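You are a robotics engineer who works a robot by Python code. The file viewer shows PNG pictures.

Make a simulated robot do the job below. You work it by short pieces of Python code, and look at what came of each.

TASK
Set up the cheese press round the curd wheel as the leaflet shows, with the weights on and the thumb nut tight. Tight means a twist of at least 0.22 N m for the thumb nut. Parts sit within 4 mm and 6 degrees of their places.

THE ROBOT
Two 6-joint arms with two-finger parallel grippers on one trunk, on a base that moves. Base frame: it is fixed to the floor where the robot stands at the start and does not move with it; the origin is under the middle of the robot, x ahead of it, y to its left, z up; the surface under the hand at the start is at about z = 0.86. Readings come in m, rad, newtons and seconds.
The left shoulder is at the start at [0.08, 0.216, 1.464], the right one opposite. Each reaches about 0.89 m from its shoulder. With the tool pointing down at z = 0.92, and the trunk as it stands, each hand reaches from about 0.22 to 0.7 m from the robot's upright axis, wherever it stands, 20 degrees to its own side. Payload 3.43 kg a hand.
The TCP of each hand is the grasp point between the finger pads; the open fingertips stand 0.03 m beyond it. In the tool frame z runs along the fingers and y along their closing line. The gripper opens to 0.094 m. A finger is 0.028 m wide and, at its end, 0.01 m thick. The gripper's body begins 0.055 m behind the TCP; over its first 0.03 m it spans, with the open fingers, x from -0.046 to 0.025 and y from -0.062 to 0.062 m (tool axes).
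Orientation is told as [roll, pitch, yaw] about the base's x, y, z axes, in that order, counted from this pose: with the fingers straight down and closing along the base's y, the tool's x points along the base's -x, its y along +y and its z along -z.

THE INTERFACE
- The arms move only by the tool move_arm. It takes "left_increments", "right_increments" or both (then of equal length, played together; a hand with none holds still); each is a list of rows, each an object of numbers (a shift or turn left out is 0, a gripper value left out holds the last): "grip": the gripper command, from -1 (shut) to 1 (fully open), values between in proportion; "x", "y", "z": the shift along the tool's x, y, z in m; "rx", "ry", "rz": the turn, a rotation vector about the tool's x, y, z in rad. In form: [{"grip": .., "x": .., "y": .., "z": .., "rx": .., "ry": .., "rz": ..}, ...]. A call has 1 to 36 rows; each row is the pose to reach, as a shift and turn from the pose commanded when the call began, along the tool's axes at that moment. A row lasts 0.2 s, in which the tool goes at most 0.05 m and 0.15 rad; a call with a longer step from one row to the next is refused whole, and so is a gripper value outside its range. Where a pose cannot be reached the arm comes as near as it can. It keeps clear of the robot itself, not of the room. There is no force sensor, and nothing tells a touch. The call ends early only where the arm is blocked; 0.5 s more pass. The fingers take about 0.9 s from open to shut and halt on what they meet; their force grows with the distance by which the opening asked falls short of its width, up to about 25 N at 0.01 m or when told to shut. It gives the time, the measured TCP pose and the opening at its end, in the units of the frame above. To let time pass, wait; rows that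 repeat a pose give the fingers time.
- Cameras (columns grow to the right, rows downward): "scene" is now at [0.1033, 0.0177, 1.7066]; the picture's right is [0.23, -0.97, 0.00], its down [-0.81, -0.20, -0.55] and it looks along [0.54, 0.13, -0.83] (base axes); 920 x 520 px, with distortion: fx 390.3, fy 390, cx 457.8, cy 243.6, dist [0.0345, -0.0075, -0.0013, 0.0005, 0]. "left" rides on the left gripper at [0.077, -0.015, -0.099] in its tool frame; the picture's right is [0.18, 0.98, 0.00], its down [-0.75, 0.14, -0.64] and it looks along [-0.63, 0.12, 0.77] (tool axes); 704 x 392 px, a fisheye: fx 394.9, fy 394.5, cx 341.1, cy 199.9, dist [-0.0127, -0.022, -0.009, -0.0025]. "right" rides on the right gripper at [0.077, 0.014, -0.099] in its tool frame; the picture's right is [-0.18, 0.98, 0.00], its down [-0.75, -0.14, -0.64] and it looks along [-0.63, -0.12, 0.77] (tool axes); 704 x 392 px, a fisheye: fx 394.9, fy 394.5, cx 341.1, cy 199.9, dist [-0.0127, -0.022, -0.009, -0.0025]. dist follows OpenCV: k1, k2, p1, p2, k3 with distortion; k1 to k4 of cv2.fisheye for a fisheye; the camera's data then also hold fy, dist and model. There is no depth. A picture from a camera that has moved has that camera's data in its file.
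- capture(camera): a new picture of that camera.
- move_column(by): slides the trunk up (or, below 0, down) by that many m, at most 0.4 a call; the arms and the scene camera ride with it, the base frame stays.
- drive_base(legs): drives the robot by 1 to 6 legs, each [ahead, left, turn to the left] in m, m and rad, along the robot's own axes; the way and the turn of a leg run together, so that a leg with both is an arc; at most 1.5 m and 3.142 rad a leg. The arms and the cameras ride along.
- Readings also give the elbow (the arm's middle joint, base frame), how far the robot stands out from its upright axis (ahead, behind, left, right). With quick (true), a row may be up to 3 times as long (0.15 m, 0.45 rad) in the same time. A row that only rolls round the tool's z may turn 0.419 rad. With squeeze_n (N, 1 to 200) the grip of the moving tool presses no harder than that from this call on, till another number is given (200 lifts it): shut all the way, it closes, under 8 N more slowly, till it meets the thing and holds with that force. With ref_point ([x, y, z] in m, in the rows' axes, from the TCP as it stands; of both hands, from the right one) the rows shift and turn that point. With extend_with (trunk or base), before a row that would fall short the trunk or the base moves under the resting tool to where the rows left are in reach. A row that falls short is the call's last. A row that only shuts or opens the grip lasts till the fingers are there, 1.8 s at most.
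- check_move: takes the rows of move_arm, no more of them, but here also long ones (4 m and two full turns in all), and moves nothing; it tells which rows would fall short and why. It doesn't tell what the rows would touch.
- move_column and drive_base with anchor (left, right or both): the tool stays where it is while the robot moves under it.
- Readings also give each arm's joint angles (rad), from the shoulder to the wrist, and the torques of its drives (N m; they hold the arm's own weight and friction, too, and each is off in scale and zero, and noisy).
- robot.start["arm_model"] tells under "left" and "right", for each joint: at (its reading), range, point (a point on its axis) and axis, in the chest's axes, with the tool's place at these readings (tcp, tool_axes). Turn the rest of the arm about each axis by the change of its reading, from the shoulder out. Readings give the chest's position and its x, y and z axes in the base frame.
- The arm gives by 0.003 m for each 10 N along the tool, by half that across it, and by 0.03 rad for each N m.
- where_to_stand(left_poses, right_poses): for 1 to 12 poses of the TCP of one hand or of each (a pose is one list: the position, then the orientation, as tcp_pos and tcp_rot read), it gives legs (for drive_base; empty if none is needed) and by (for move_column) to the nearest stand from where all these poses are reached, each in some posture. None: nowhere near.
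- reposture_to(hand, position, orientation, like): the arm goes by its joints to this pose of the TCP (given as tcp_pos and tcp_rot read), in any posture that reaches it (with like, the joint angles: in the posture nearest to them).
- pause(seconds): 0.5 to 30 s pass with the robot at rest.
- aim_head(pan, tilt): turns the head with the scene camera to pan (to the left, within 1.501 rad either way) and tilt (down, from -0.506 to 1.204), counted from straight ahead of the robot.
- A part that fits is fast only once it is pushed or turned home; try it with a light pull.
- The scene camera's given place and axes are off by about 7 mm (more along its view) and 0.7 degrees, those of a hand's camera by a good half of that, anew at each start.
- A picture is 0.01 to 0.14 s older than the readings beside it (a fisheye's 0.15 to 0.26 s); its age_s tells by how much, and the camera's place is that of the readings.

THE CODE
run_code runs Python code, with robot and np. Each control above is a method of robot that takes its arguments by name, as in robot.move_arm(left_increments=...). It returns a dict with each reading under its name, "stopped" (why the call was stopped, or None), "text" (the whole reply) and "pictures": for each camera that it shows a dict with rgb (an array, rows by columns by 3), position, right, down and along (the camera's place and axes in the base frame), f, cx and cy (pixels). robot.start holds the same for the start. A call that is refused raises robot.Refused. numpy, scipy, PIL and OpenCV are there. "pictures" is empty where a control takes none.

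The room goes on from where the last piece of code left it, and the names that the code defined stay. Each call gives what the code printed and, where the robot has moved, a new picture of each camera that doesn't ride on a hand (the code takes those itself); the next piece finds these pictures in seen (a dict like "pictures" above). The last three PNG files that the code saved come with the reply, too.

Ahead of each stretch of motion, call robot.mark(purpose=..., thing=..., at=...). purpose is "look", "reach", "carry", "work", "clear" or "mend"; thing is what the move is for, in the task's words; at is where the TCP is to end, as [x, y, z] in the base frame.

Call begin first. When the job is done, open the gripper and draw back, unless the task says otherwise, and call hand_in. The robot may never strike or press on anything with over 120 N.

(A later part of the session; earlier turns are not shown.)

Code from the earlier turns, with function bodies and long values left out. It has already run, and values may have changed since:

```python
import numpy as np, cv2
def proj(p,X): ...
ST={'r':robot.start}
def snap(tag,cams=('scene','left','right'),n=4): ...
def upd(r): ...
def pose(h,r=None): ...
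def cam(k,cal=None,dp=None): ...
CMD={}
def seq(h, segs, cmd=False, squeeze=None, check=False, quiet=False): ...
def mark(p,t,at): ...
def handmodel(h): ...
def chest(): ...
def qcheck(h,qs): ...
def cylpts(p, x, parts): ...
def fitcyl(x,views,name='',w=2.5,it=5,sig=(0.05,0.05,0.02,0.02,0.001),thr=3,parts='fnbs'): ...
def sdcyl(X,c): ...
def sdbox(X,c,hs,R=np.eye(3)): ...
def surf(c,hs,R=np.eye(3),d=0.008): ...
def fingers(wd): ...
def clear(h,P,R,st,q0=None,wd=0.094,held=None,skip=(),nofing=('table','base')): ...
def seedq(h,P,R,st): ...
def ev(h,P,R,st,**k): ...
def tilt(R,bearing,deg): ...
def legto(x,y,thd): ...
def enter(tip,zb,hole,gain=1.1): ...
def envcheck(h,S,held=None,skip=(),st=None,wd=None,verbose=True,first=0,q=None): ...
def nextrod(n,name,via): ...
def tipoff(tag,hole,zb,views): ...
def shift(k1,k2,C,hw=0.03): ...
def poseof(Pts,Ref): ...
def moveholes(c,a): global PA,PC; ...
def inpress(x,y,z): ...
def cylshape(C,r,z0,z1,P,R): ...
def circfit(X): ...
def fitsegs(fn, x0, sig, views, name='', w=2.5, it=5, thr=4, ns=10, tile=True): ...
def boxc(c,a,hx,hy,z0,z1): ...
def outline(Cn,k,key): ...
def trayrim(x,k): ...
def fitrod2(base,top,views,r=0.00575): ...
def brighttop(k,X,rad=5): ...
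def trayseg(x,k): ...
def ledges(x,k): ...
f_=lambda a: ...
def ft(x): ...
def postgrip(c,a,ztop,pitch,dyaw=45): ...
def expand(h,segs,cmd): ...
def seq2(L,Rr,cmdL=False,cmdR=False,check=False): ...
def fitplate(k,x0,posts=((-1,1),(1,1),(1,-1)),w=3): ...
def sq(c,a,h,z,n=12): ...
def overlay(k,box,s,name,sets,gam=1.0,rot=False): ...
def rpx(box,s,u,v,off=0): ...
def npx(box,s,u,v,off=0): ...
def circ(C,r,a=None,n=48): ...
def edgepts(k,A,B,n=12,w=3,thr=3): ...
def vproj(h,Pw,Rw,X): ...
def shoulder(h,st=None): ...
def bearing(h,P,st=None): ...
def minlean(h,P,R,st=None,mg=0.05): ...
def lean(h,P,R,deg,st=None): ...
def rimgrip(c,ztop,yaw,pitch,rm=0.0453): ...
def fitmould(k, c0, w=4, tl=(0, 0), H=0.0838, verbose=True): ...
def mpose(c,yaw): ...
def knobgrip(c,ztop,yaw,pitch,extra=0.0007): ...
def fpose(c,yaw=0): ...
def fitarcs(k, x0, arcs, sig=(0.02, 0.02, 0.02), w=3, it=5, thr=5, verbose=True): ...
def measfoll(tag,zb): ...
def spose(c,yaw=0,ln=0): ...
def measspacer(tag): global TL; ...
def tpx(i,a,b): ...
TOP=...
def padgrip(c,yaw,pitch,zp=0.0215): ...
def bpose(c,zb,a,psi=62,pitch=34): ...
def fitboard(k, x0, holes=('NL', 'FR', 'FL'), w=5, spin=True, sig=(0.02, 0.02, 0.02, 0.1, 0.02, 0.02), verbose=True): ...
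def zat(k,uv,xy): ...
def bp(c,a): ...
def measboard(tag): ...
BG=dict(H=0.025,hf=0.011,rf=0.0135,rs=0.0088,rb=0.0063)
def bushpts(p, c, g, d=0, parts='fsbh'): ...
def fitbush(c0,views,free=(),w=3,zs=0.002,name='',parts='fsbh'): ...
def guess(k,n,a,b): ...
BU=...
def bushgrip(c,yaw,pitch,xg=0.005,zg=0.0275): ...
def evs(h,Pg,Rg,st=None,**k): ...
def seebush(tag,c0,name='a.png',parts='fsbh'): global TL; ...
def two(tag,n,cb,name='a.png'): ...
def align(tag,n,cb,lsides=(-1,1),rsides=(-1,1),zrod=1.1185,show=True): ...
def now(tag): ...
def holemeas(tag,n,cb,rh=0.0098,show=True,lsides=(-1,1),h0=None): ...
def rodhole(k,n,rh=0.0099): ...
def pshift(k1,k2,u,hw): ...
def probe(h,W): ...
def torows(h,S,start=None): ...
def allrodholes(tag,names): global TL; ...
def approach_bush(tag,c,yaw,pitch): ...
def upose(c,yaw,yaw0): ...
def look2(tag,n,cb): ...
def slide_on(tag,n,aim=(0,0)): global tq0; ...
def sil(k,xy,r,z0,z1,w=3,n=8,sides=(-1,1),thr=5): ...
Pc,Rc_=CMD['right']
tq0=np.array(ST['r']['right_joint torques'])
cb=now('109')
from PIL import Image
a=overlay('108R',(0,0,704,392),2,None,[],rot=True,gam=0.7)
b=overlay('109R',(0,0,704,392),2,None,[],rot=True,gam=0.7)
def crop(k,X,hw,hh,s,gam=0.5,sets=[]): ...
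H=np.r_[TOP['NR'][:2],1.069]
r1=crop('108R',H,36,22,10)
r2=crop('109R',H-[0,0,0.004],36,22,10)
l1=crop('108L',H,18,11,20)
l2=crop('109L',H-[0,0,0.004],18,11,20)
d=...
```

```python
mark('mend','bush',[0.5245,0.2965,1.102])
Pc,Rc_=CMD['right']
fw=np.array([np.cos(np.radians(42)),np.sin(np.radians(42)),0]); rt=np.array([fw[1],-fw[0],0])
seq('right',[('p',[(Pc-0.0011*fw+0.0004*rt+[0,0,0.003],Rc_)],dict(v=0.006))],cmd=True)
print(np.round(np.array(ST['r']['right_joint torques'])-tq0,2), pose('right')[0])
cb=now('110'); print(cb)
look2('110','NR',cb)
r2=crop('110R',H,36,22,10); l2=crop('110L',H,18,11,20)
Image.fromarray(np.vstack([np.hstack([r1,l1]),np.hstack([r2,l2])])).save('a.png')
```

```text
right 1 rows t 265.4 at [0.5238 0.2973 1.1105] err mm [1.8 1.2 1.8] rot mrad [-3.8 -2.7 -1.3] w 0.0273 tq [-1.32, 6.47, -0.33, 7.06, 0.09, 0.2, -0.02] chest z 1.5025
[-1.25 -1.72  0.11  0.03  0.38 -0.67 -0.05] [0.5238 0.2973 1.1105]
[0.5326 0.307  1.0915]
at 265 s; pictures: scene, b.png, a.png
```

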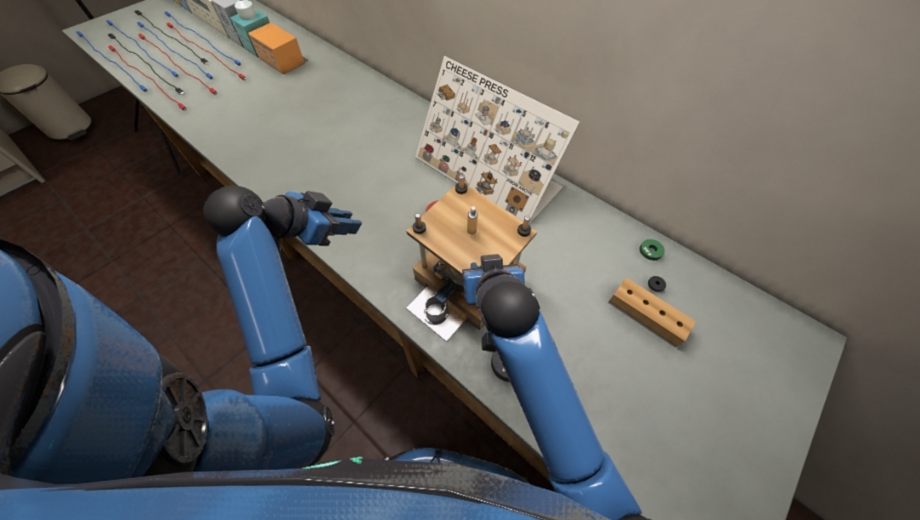

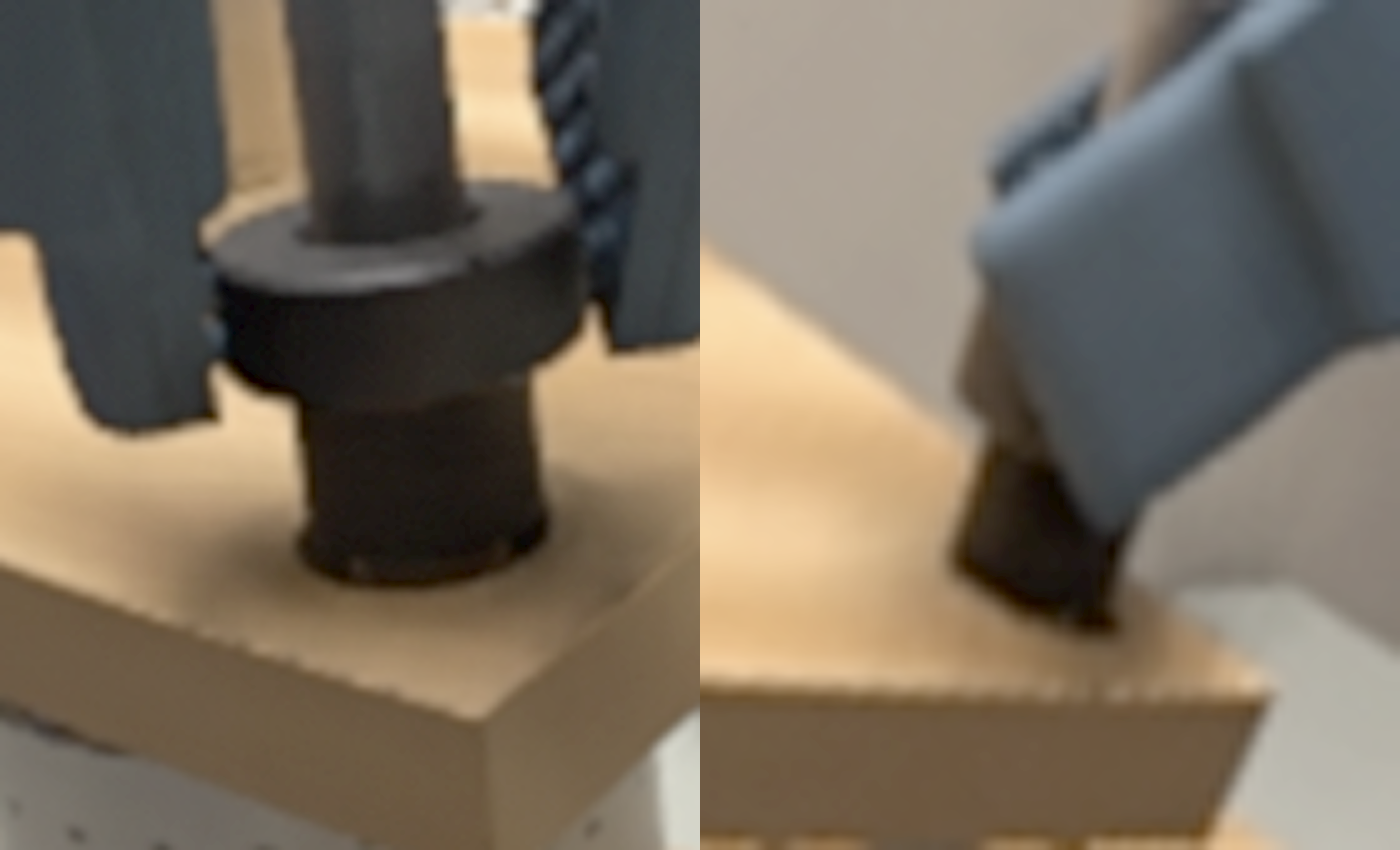

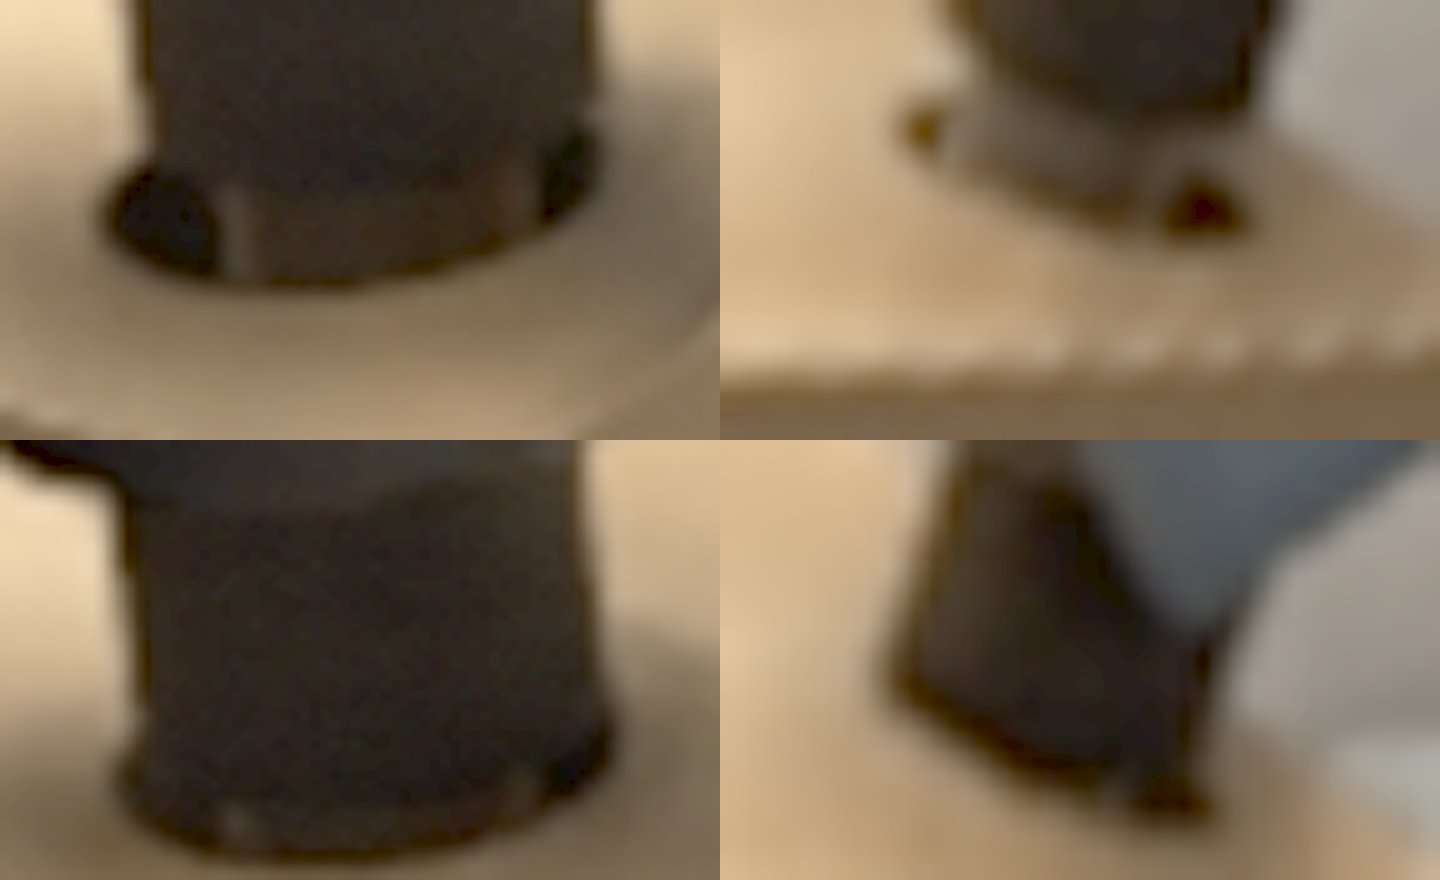

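```python
snap('111',('left','right'))
ims=[overlay(k+'L',(20,60,250,200),3,None,[(np.array([TOP[n] for n in TOP]),(255,0,0))],rot=True,gam=0.7) for k in ('108','109','110','111')]
print(ims[0].shape)
Image.fromarray(np.vstack([np.hstack(ims[:2]),np.hstack(ims[2:])])).save('a.png')
ims=[overlay(k+'R',(230,30,470,250),3,None,[(np.array([TOP[n] for n in TOP]),(255,0,0))],rot=True,gam=0.7) for k in ('108','109','110','111')]
Image.fromarray(np.vstack([np.hstack(ims[:2]),np.hstack(ims[2:])])).save('c.png')
for k in ('108','109','110','111'):
    print(k,cam(k+'L')['position'],cam(k+'L')['along'],cam(k+'R')['position'],cam(k+'R')['along'])
```

```text
(420, 690, 3)
108 [0.2878 0.5577 1.1614] [ 0.9874  0.0607 -0.1458] [0.4297 0.2131 1.132 ] [ 0.7507  0.6477 -0.1304]
109 [0.2881 0.5576 1.1614] [ 0.9875  0.0605 -0.1458] [0.4276 0.2134 1.1232] [ 0.7535  0.6454 -0.1256]
110 [0.2883 0.5579 1.1612] [ 0.9874  0.0603 -0.1461] [0.4278 0.2133 1.1254] [ 0.752   0.6457 -0.1324]
111 [0.2882 0.5578 1.161 ] [ 0.9874  0.0589 -0.1469] [0.4279 0.2138 1.126 ] [ 0.7511  0.6475 -0.1291]
at 265 s; pictures: a.png, c.png
```

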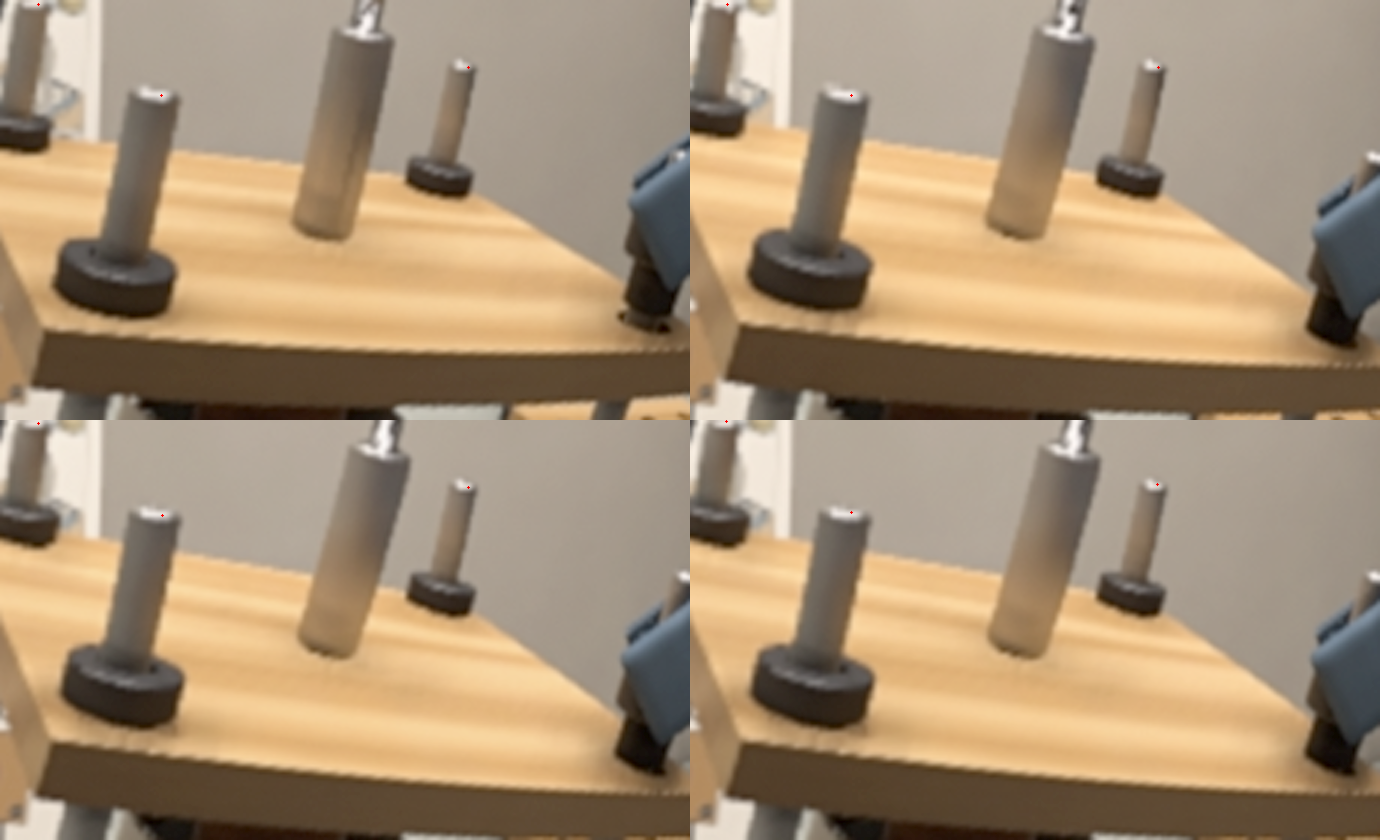

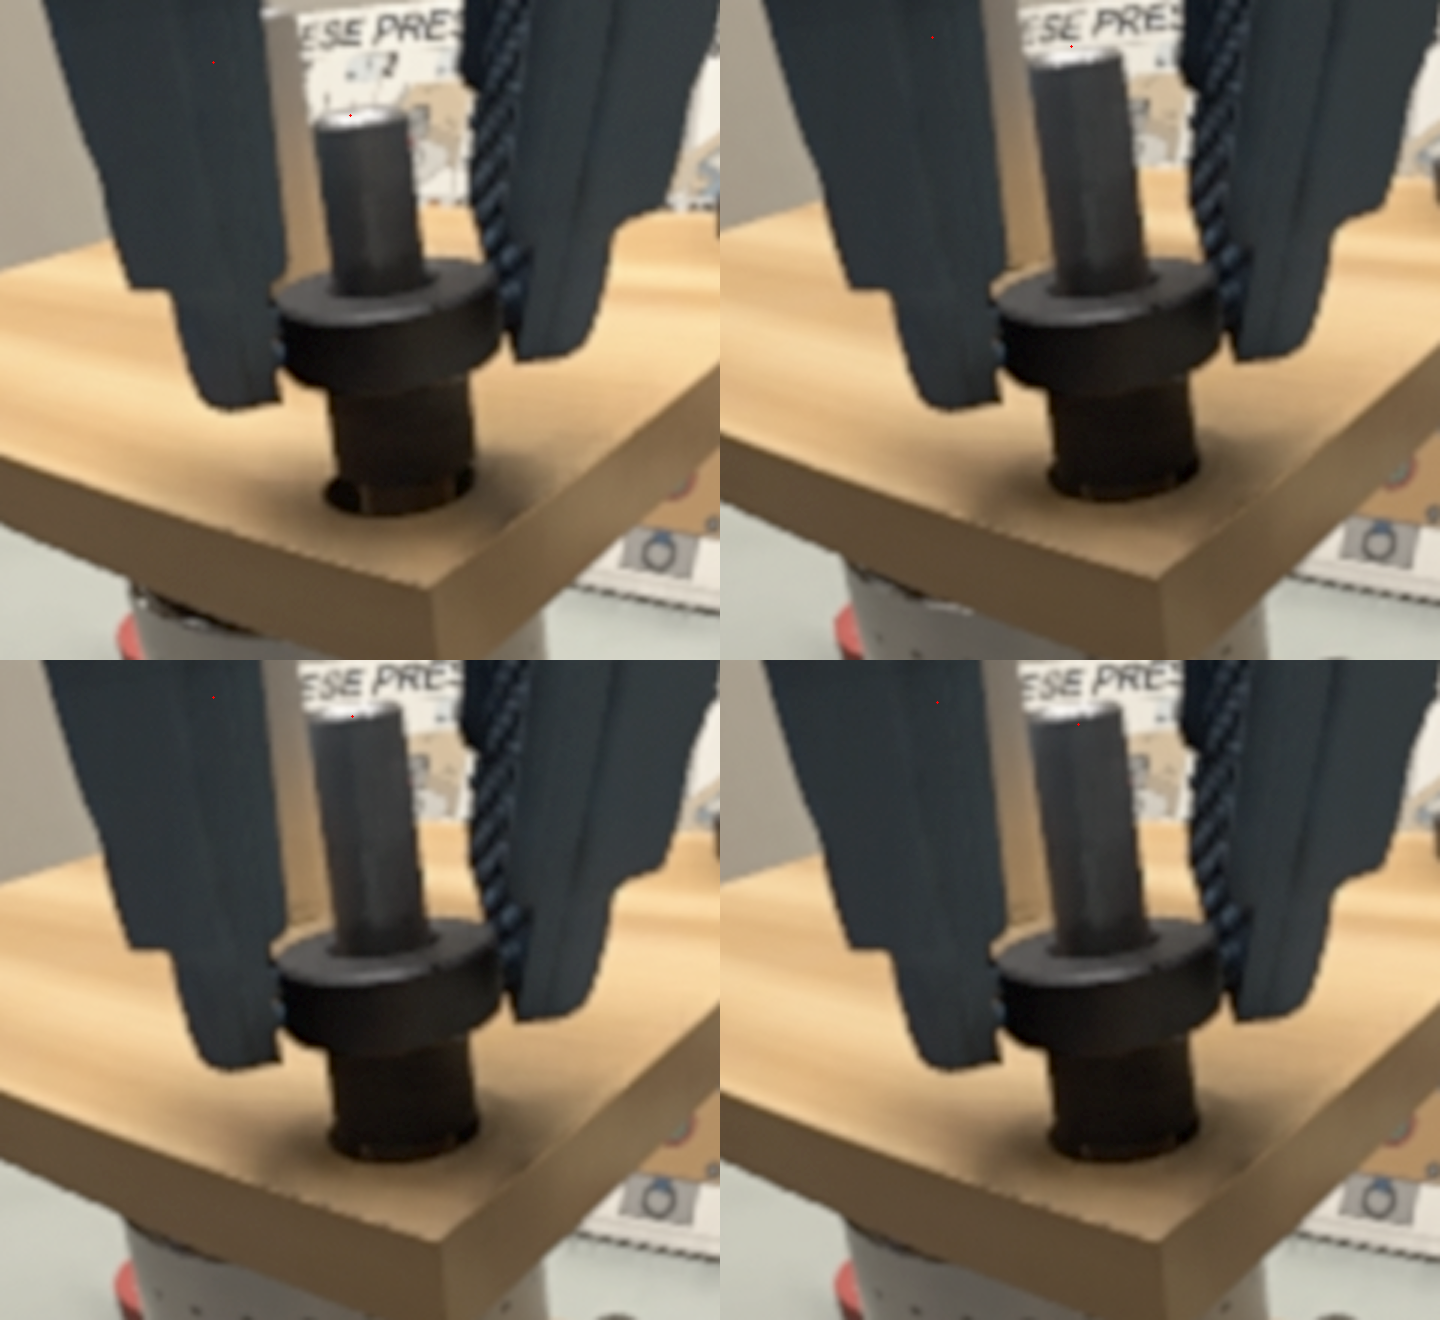

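```python
r=robot.pause(seconds=0.5); upd(r)
print(np.round(np.array(ST['r']['right_joint torques'])-tq0,2), pose('right')[0], r['t'])
cb=now('112'); print(cb)
ims=[overlay(k+'L',(0,60,230,200),3,None,[(np.array([TOP[n] for n in TOP]),(255,0,0))],rot=True,gam=0.7) for k in ('108','112')]
im2=[overlay(k+'R',(235,30,465,250),3,None,[(np.array([TOP[n] for n in TOP]),(255,0,0))],rot=True,gam=0.7) for k in ('108','112')]
Image.fromarray(np.vstack([np.hstack(ims),np.hstack(im2)])).save('c.png')
r2=crop('112R',H,36,22,10); l2=crop('112L',H,18,11,20)
Image.fromarray(np.vstack([np.hstack([r1,l1]),np.hstack([r2,l2])])).save('a.png')
```

```text
[-0.97 -1.45  0.23 -0.26  0.44 -0.87 -0.08] [0.5239 0.2972 1.1107] 265.9
[0.5327 0.3069 1.0917]
at 266 s; pictures: scene, c.png, a.png
```

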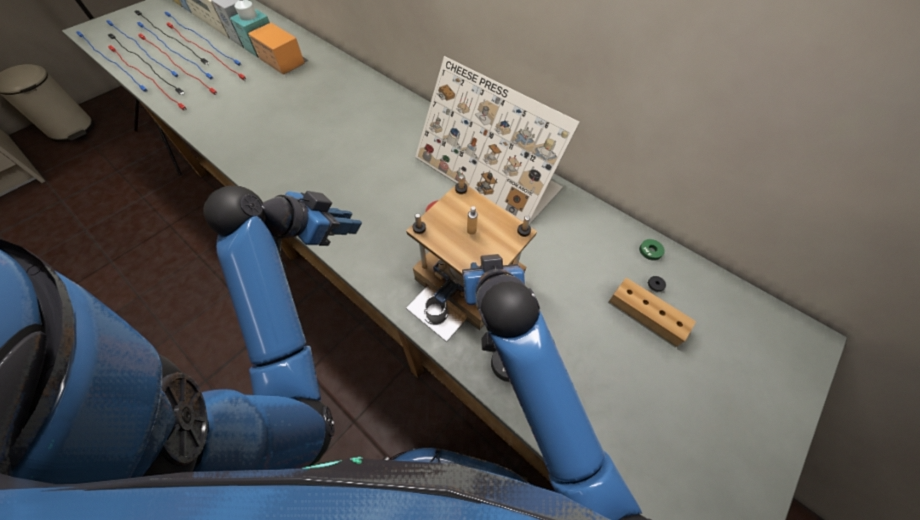

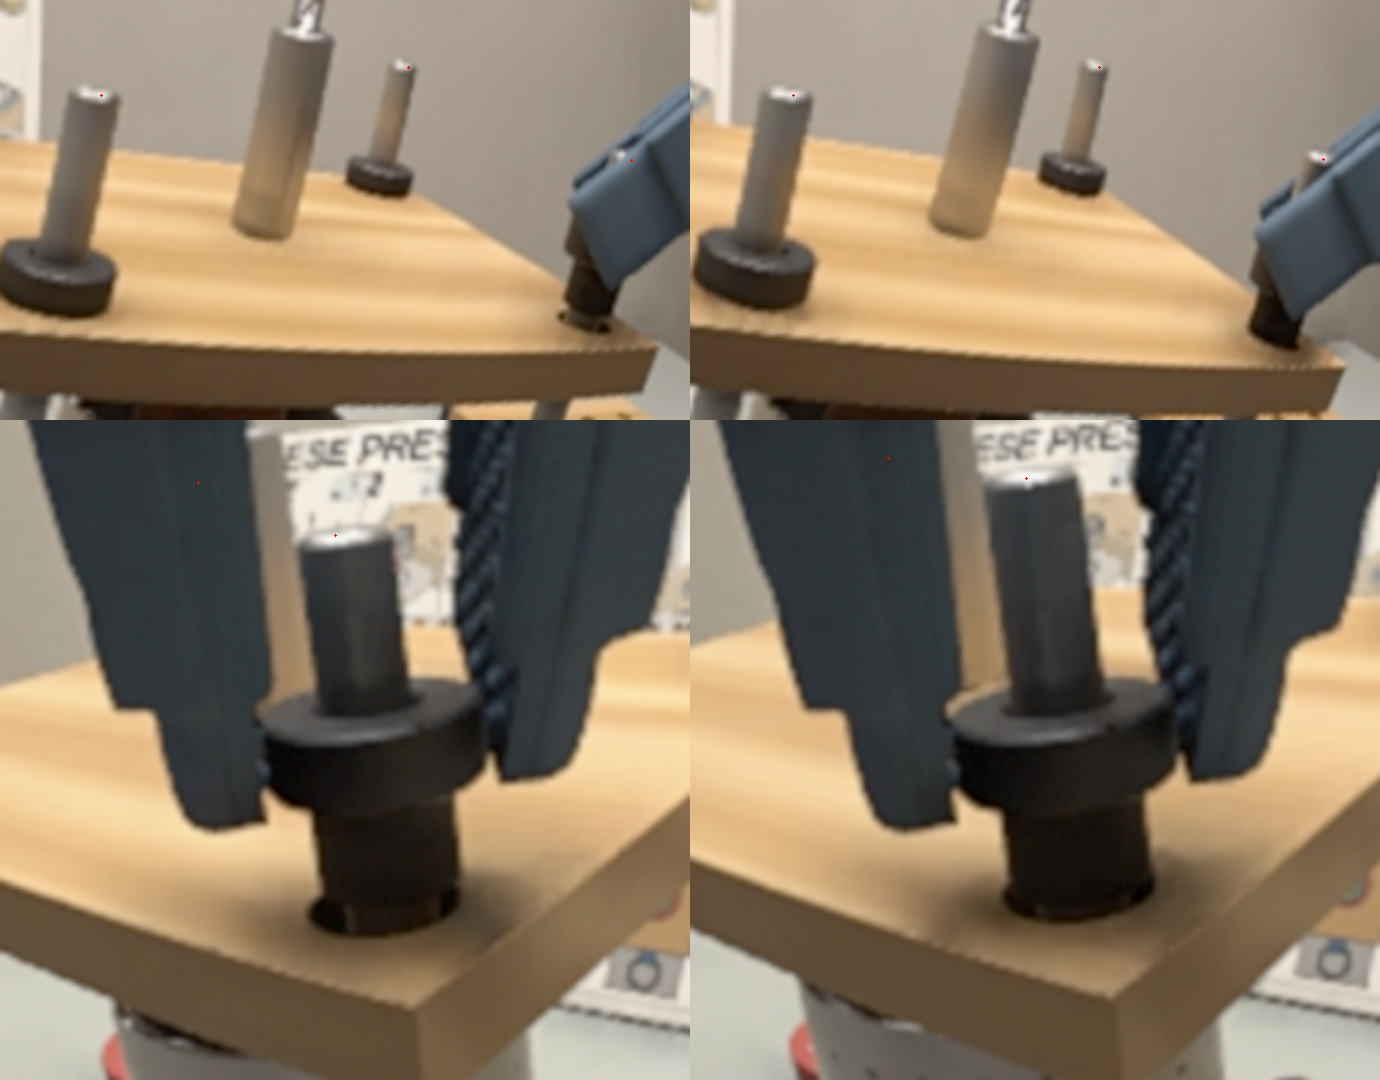

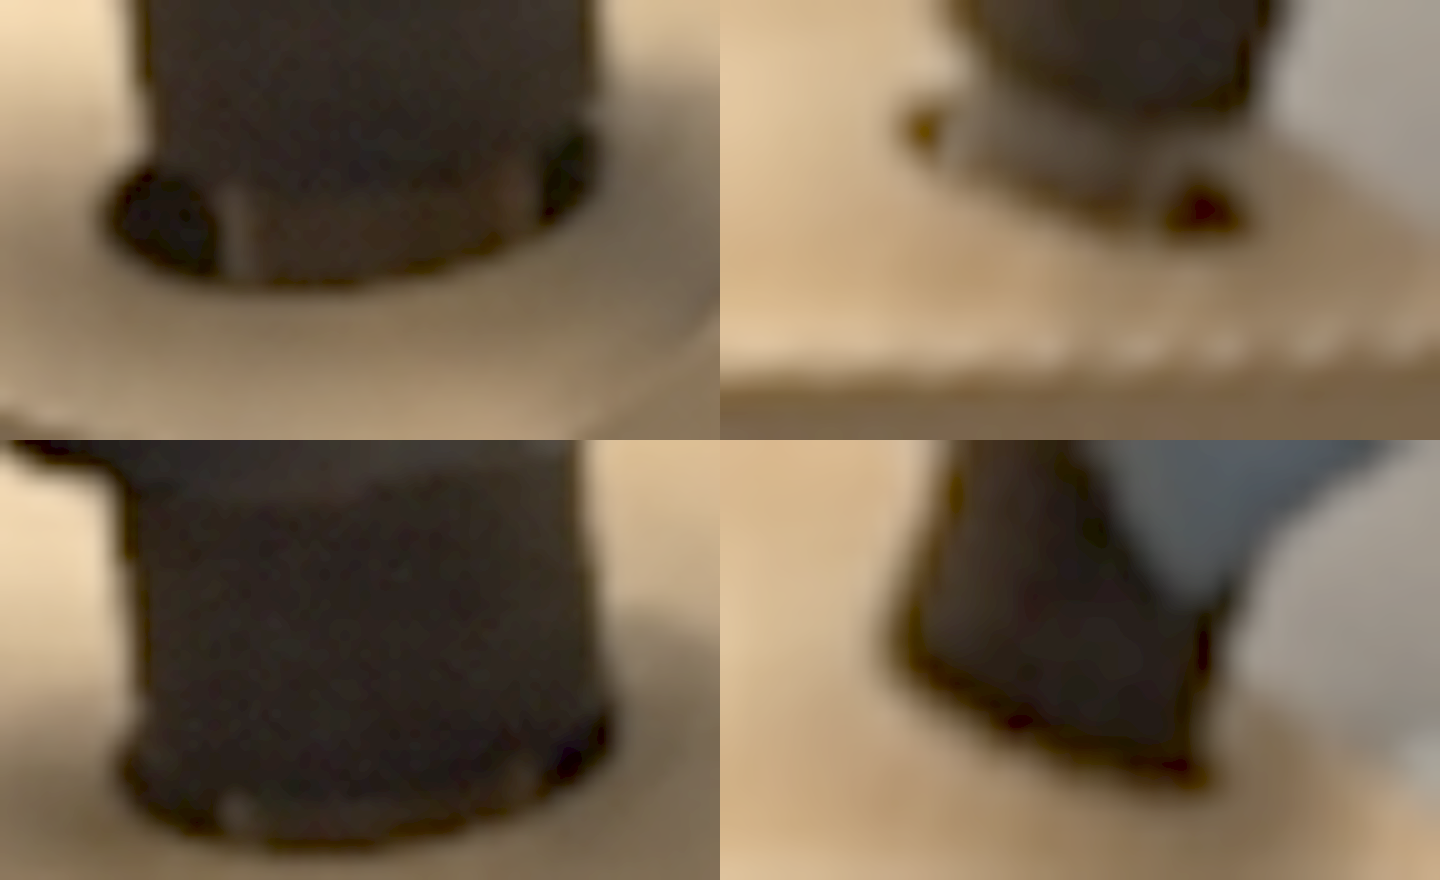

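```python
Pc,Rc_=CMD['right']
seq('right',[('p',[(Pc-0.0006*fw+0.0004*rt+[0,0,0.0045],Rc_)],dict(v=0.008)),('w',2)],cmd=True)
def chk(tag):
    print(np.round(np.array(ST['r']['right_joint torques'])-tq0,2), pose('right')[0])
    cb=now(tag); print(cb)
    ims=[overlay(k+'L',(0,60,230,200),3,None,[(np.array([TOP[n] for n in TOP]),(255,0,0))],rot=True,gam=0.7) for k in ('108',tag)]
    im2=[overlay(k+'R',(235,30,465,250),3,None,[(np.array([TOP[n] for n in TOP]),(255,0,0))],rot=True,gam=0.7) for k in ('108',tag)]
    Image.fromarray(np.vstack([np.hstack(ims),np.hstack(im2)])).save('c.png')
    r2=crop(tag+'R',H,36,22,10); l2=crop(tag+'L',H,18,11,20)
    Image.fromarray(np.vstack([np.hstack([r1,l1]),np.hstack([r2,l2])])).save('a.png')
chk('113')
```

```text
right 3 rows t 266.6 at [0.5227 0.2969 1.1146] err mm [0.8 1.5 1.3] rot mrad [-2.3  0.  -0.9] w 0.0273 tq [-0.12, 8.2, -0.29, 7.76, -0.09, 0.39, -0.06] chest z 1.5025
[-0.05  0.01  0.15  0.73  0.2  -0.48 -0.09] [0.5227 0.2969 1.1146]
[0.5314 0.3066 1.0956]
at 267 s; pictures: scene, c.png, a.png
```

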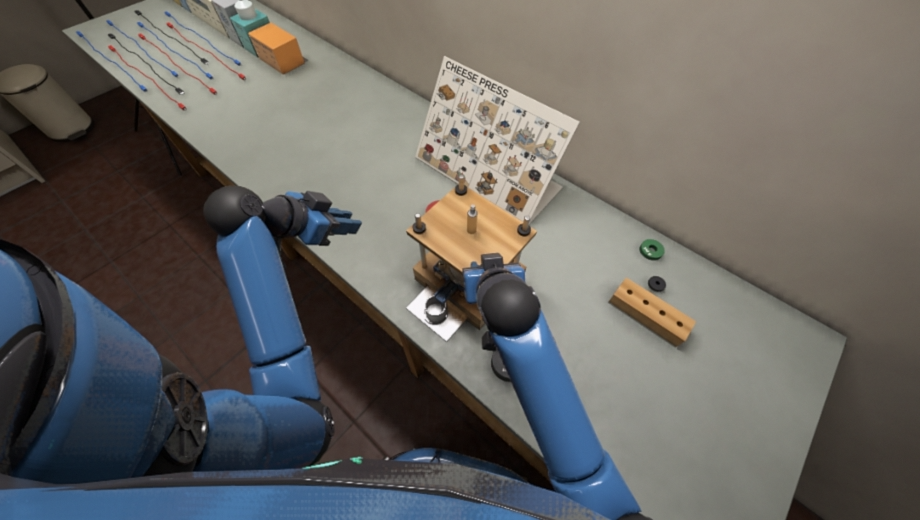

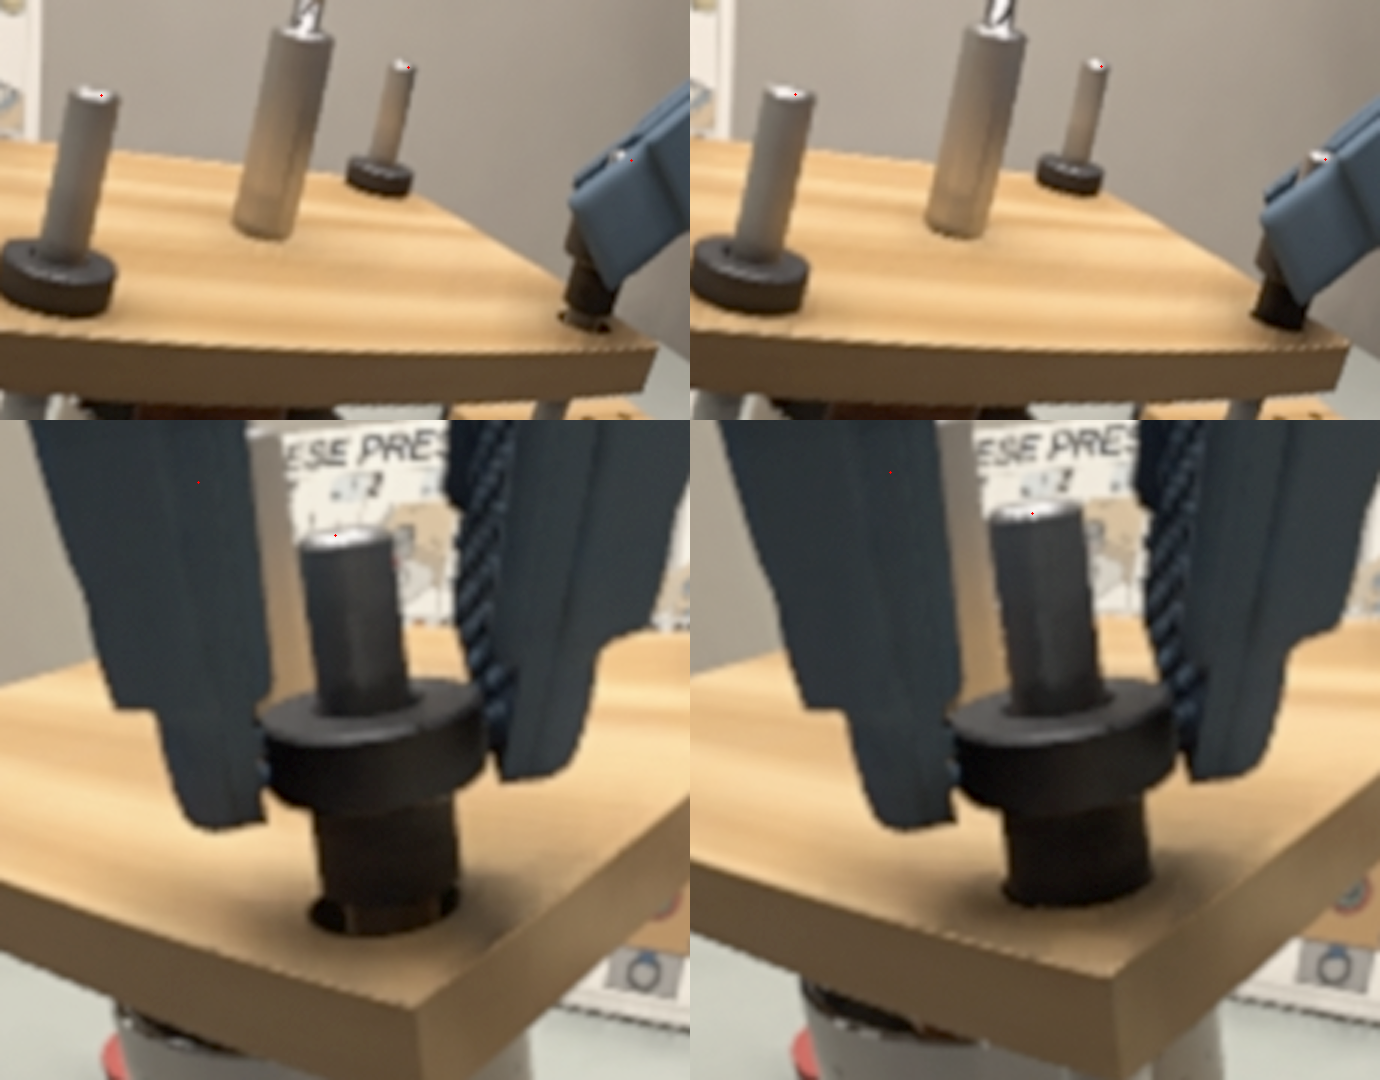

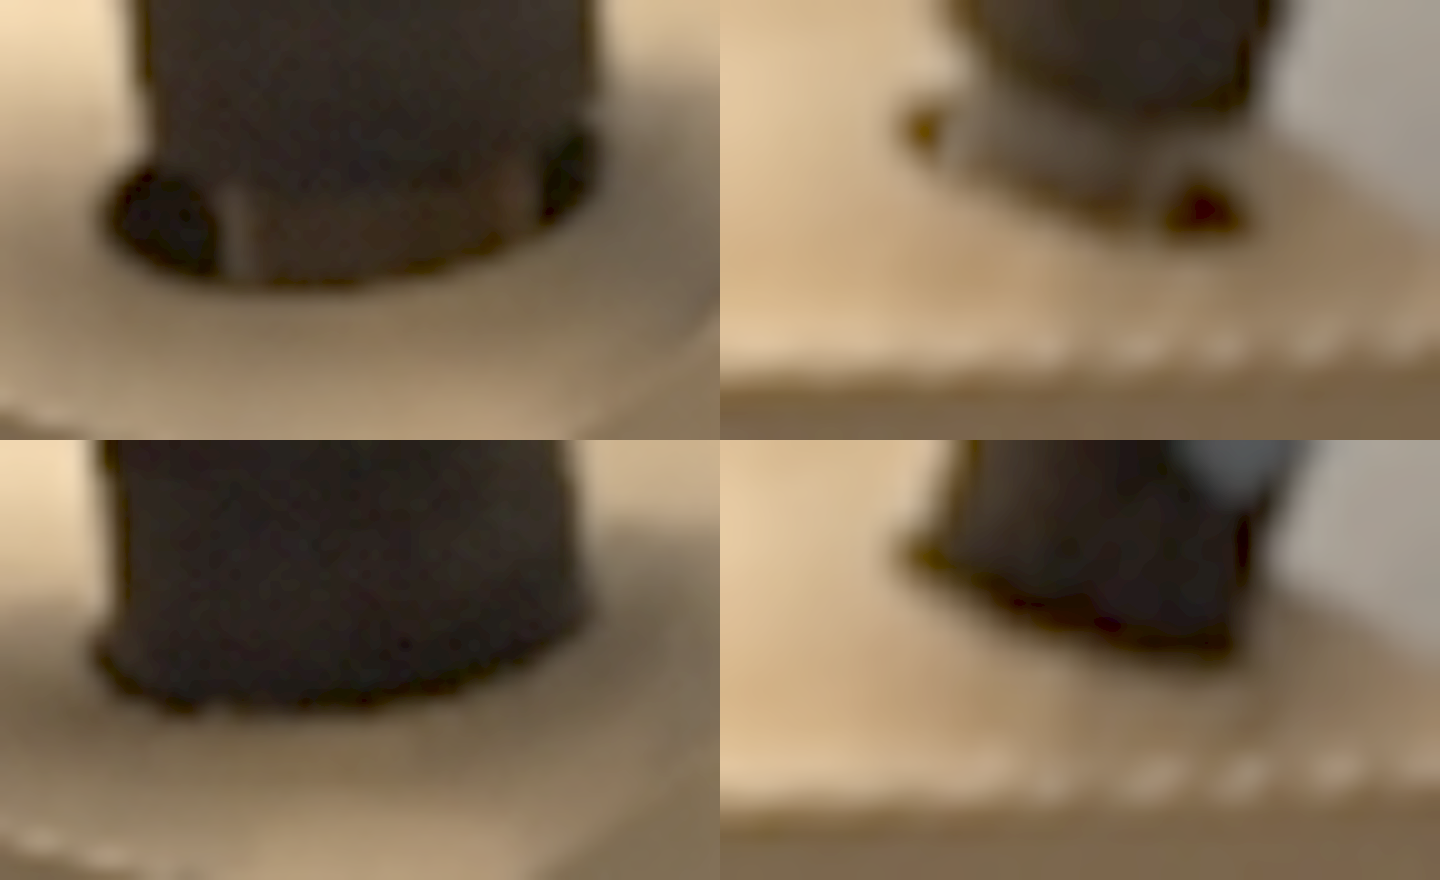

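```python
mark('carry','bush',[0.523,0.297,1.101])
Pc,Rc_=CMD['right']
seq('right',[('p',[(Pc+0.0003*fw+[0,0,-0.005],Rc_)],dict(v=0.006)),('w',1)],cmd=True)
chk('114')
```

```text
right 2 rows t 267.2 at [0.5227 0.2964 1.1098] err mm [0.6 0.9 1.5] rot mrad [-1.8 -1.5 -0.5] w 0.0273 tq [-0.19, 7.48, -0.37, 6.7, -0.02, 0.11, -0.08] chest z 1.5034
[-0.12 -0.71  0.07 -0.33  0.27 -0.76 -0.11] [0.5227 0.2964 1.1098]
[0.5314 0.3062 1.0908]
at 267 s; pictures: scene, c.png, a.png
```

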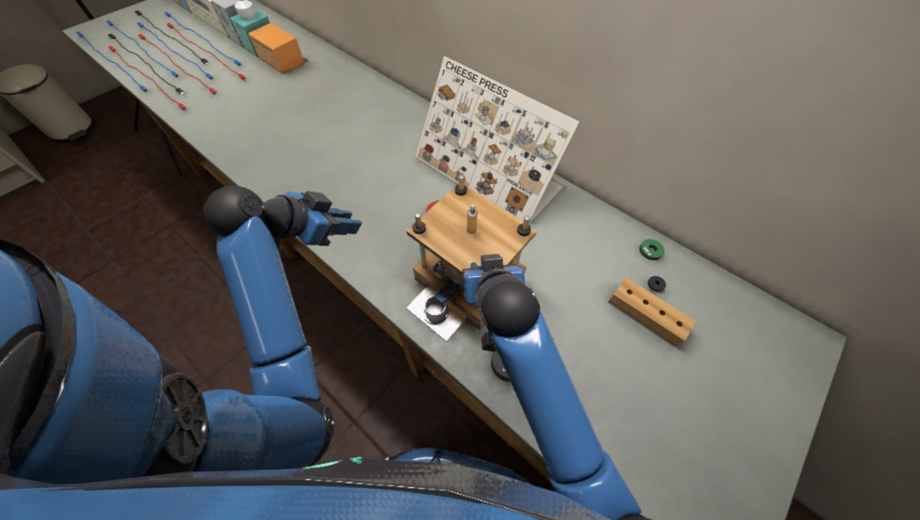

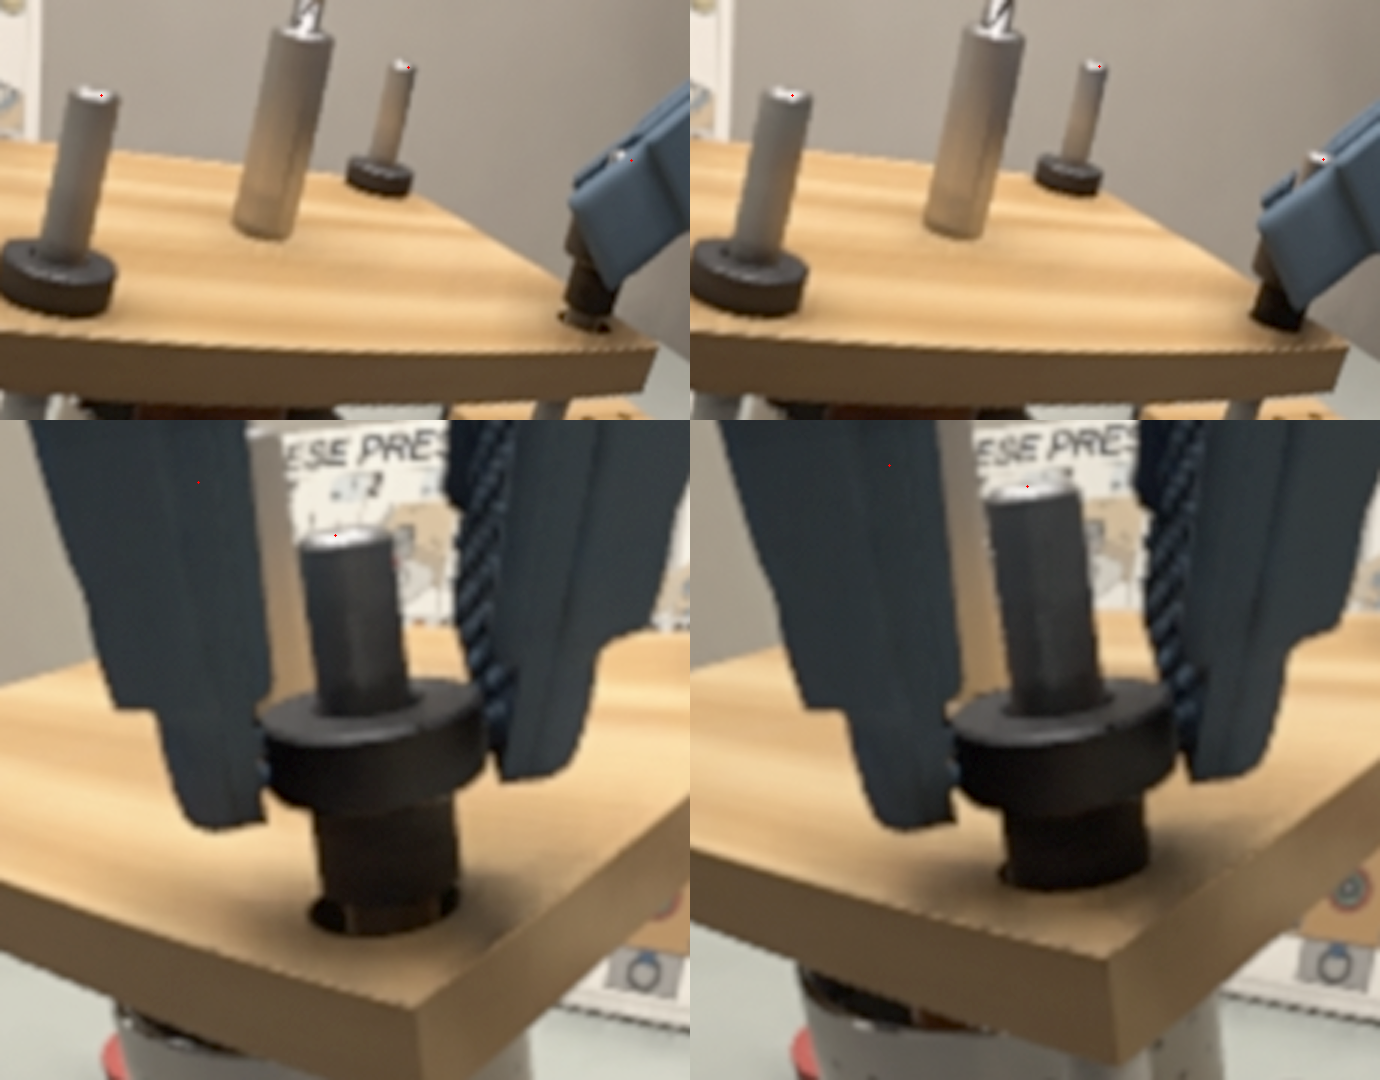

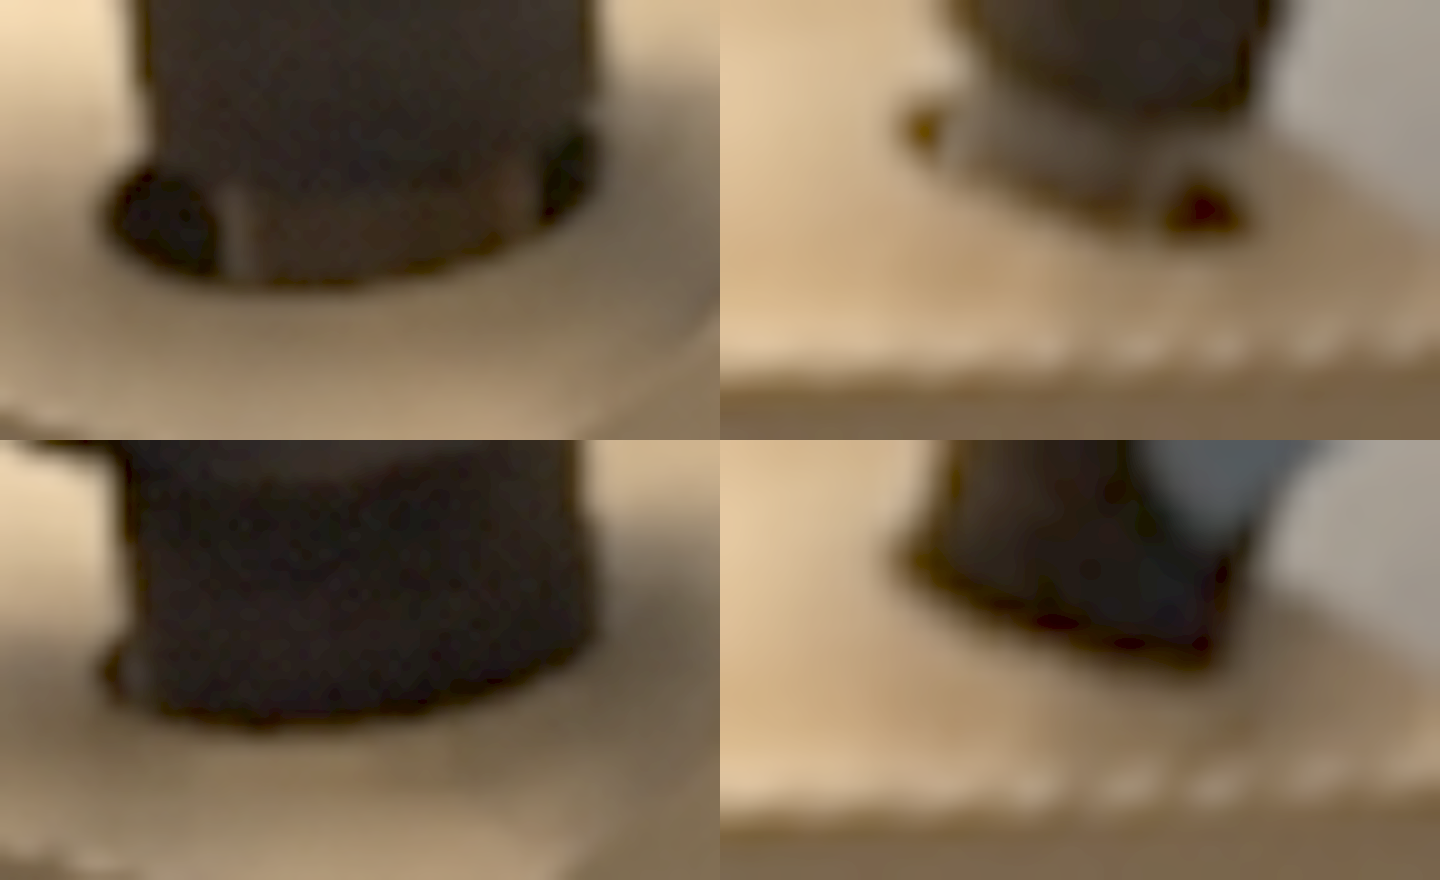

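```python
Pc,Rc_=CMD['right']
seq('right',[('p',[(Pc+0.0005*fw+[0,0,-0.0075],Rc_)],dict(v=0.008)),('w',1)],cmd=True)
chk('115')
```

```text
right 2 rows t 267.8 at [0.5231 0.297  1.1029] err mm [0.6 1.1 2.1] rot mrad [ 0.4 -2.8 -1. ] w 0.0273 tq [-0.58, 5.33, -0.46, 5.88, 0.28, -0.09, -0.02] chest z 1.5034
[-0.51 -2.86 -0.02 -1.15  0.57 -0.96 -0.05] [0.5231 0.297  1.1029]
[0.5319 0.3068 1.0839]
at 268 s; pictures: scene, c.png, a.png
```

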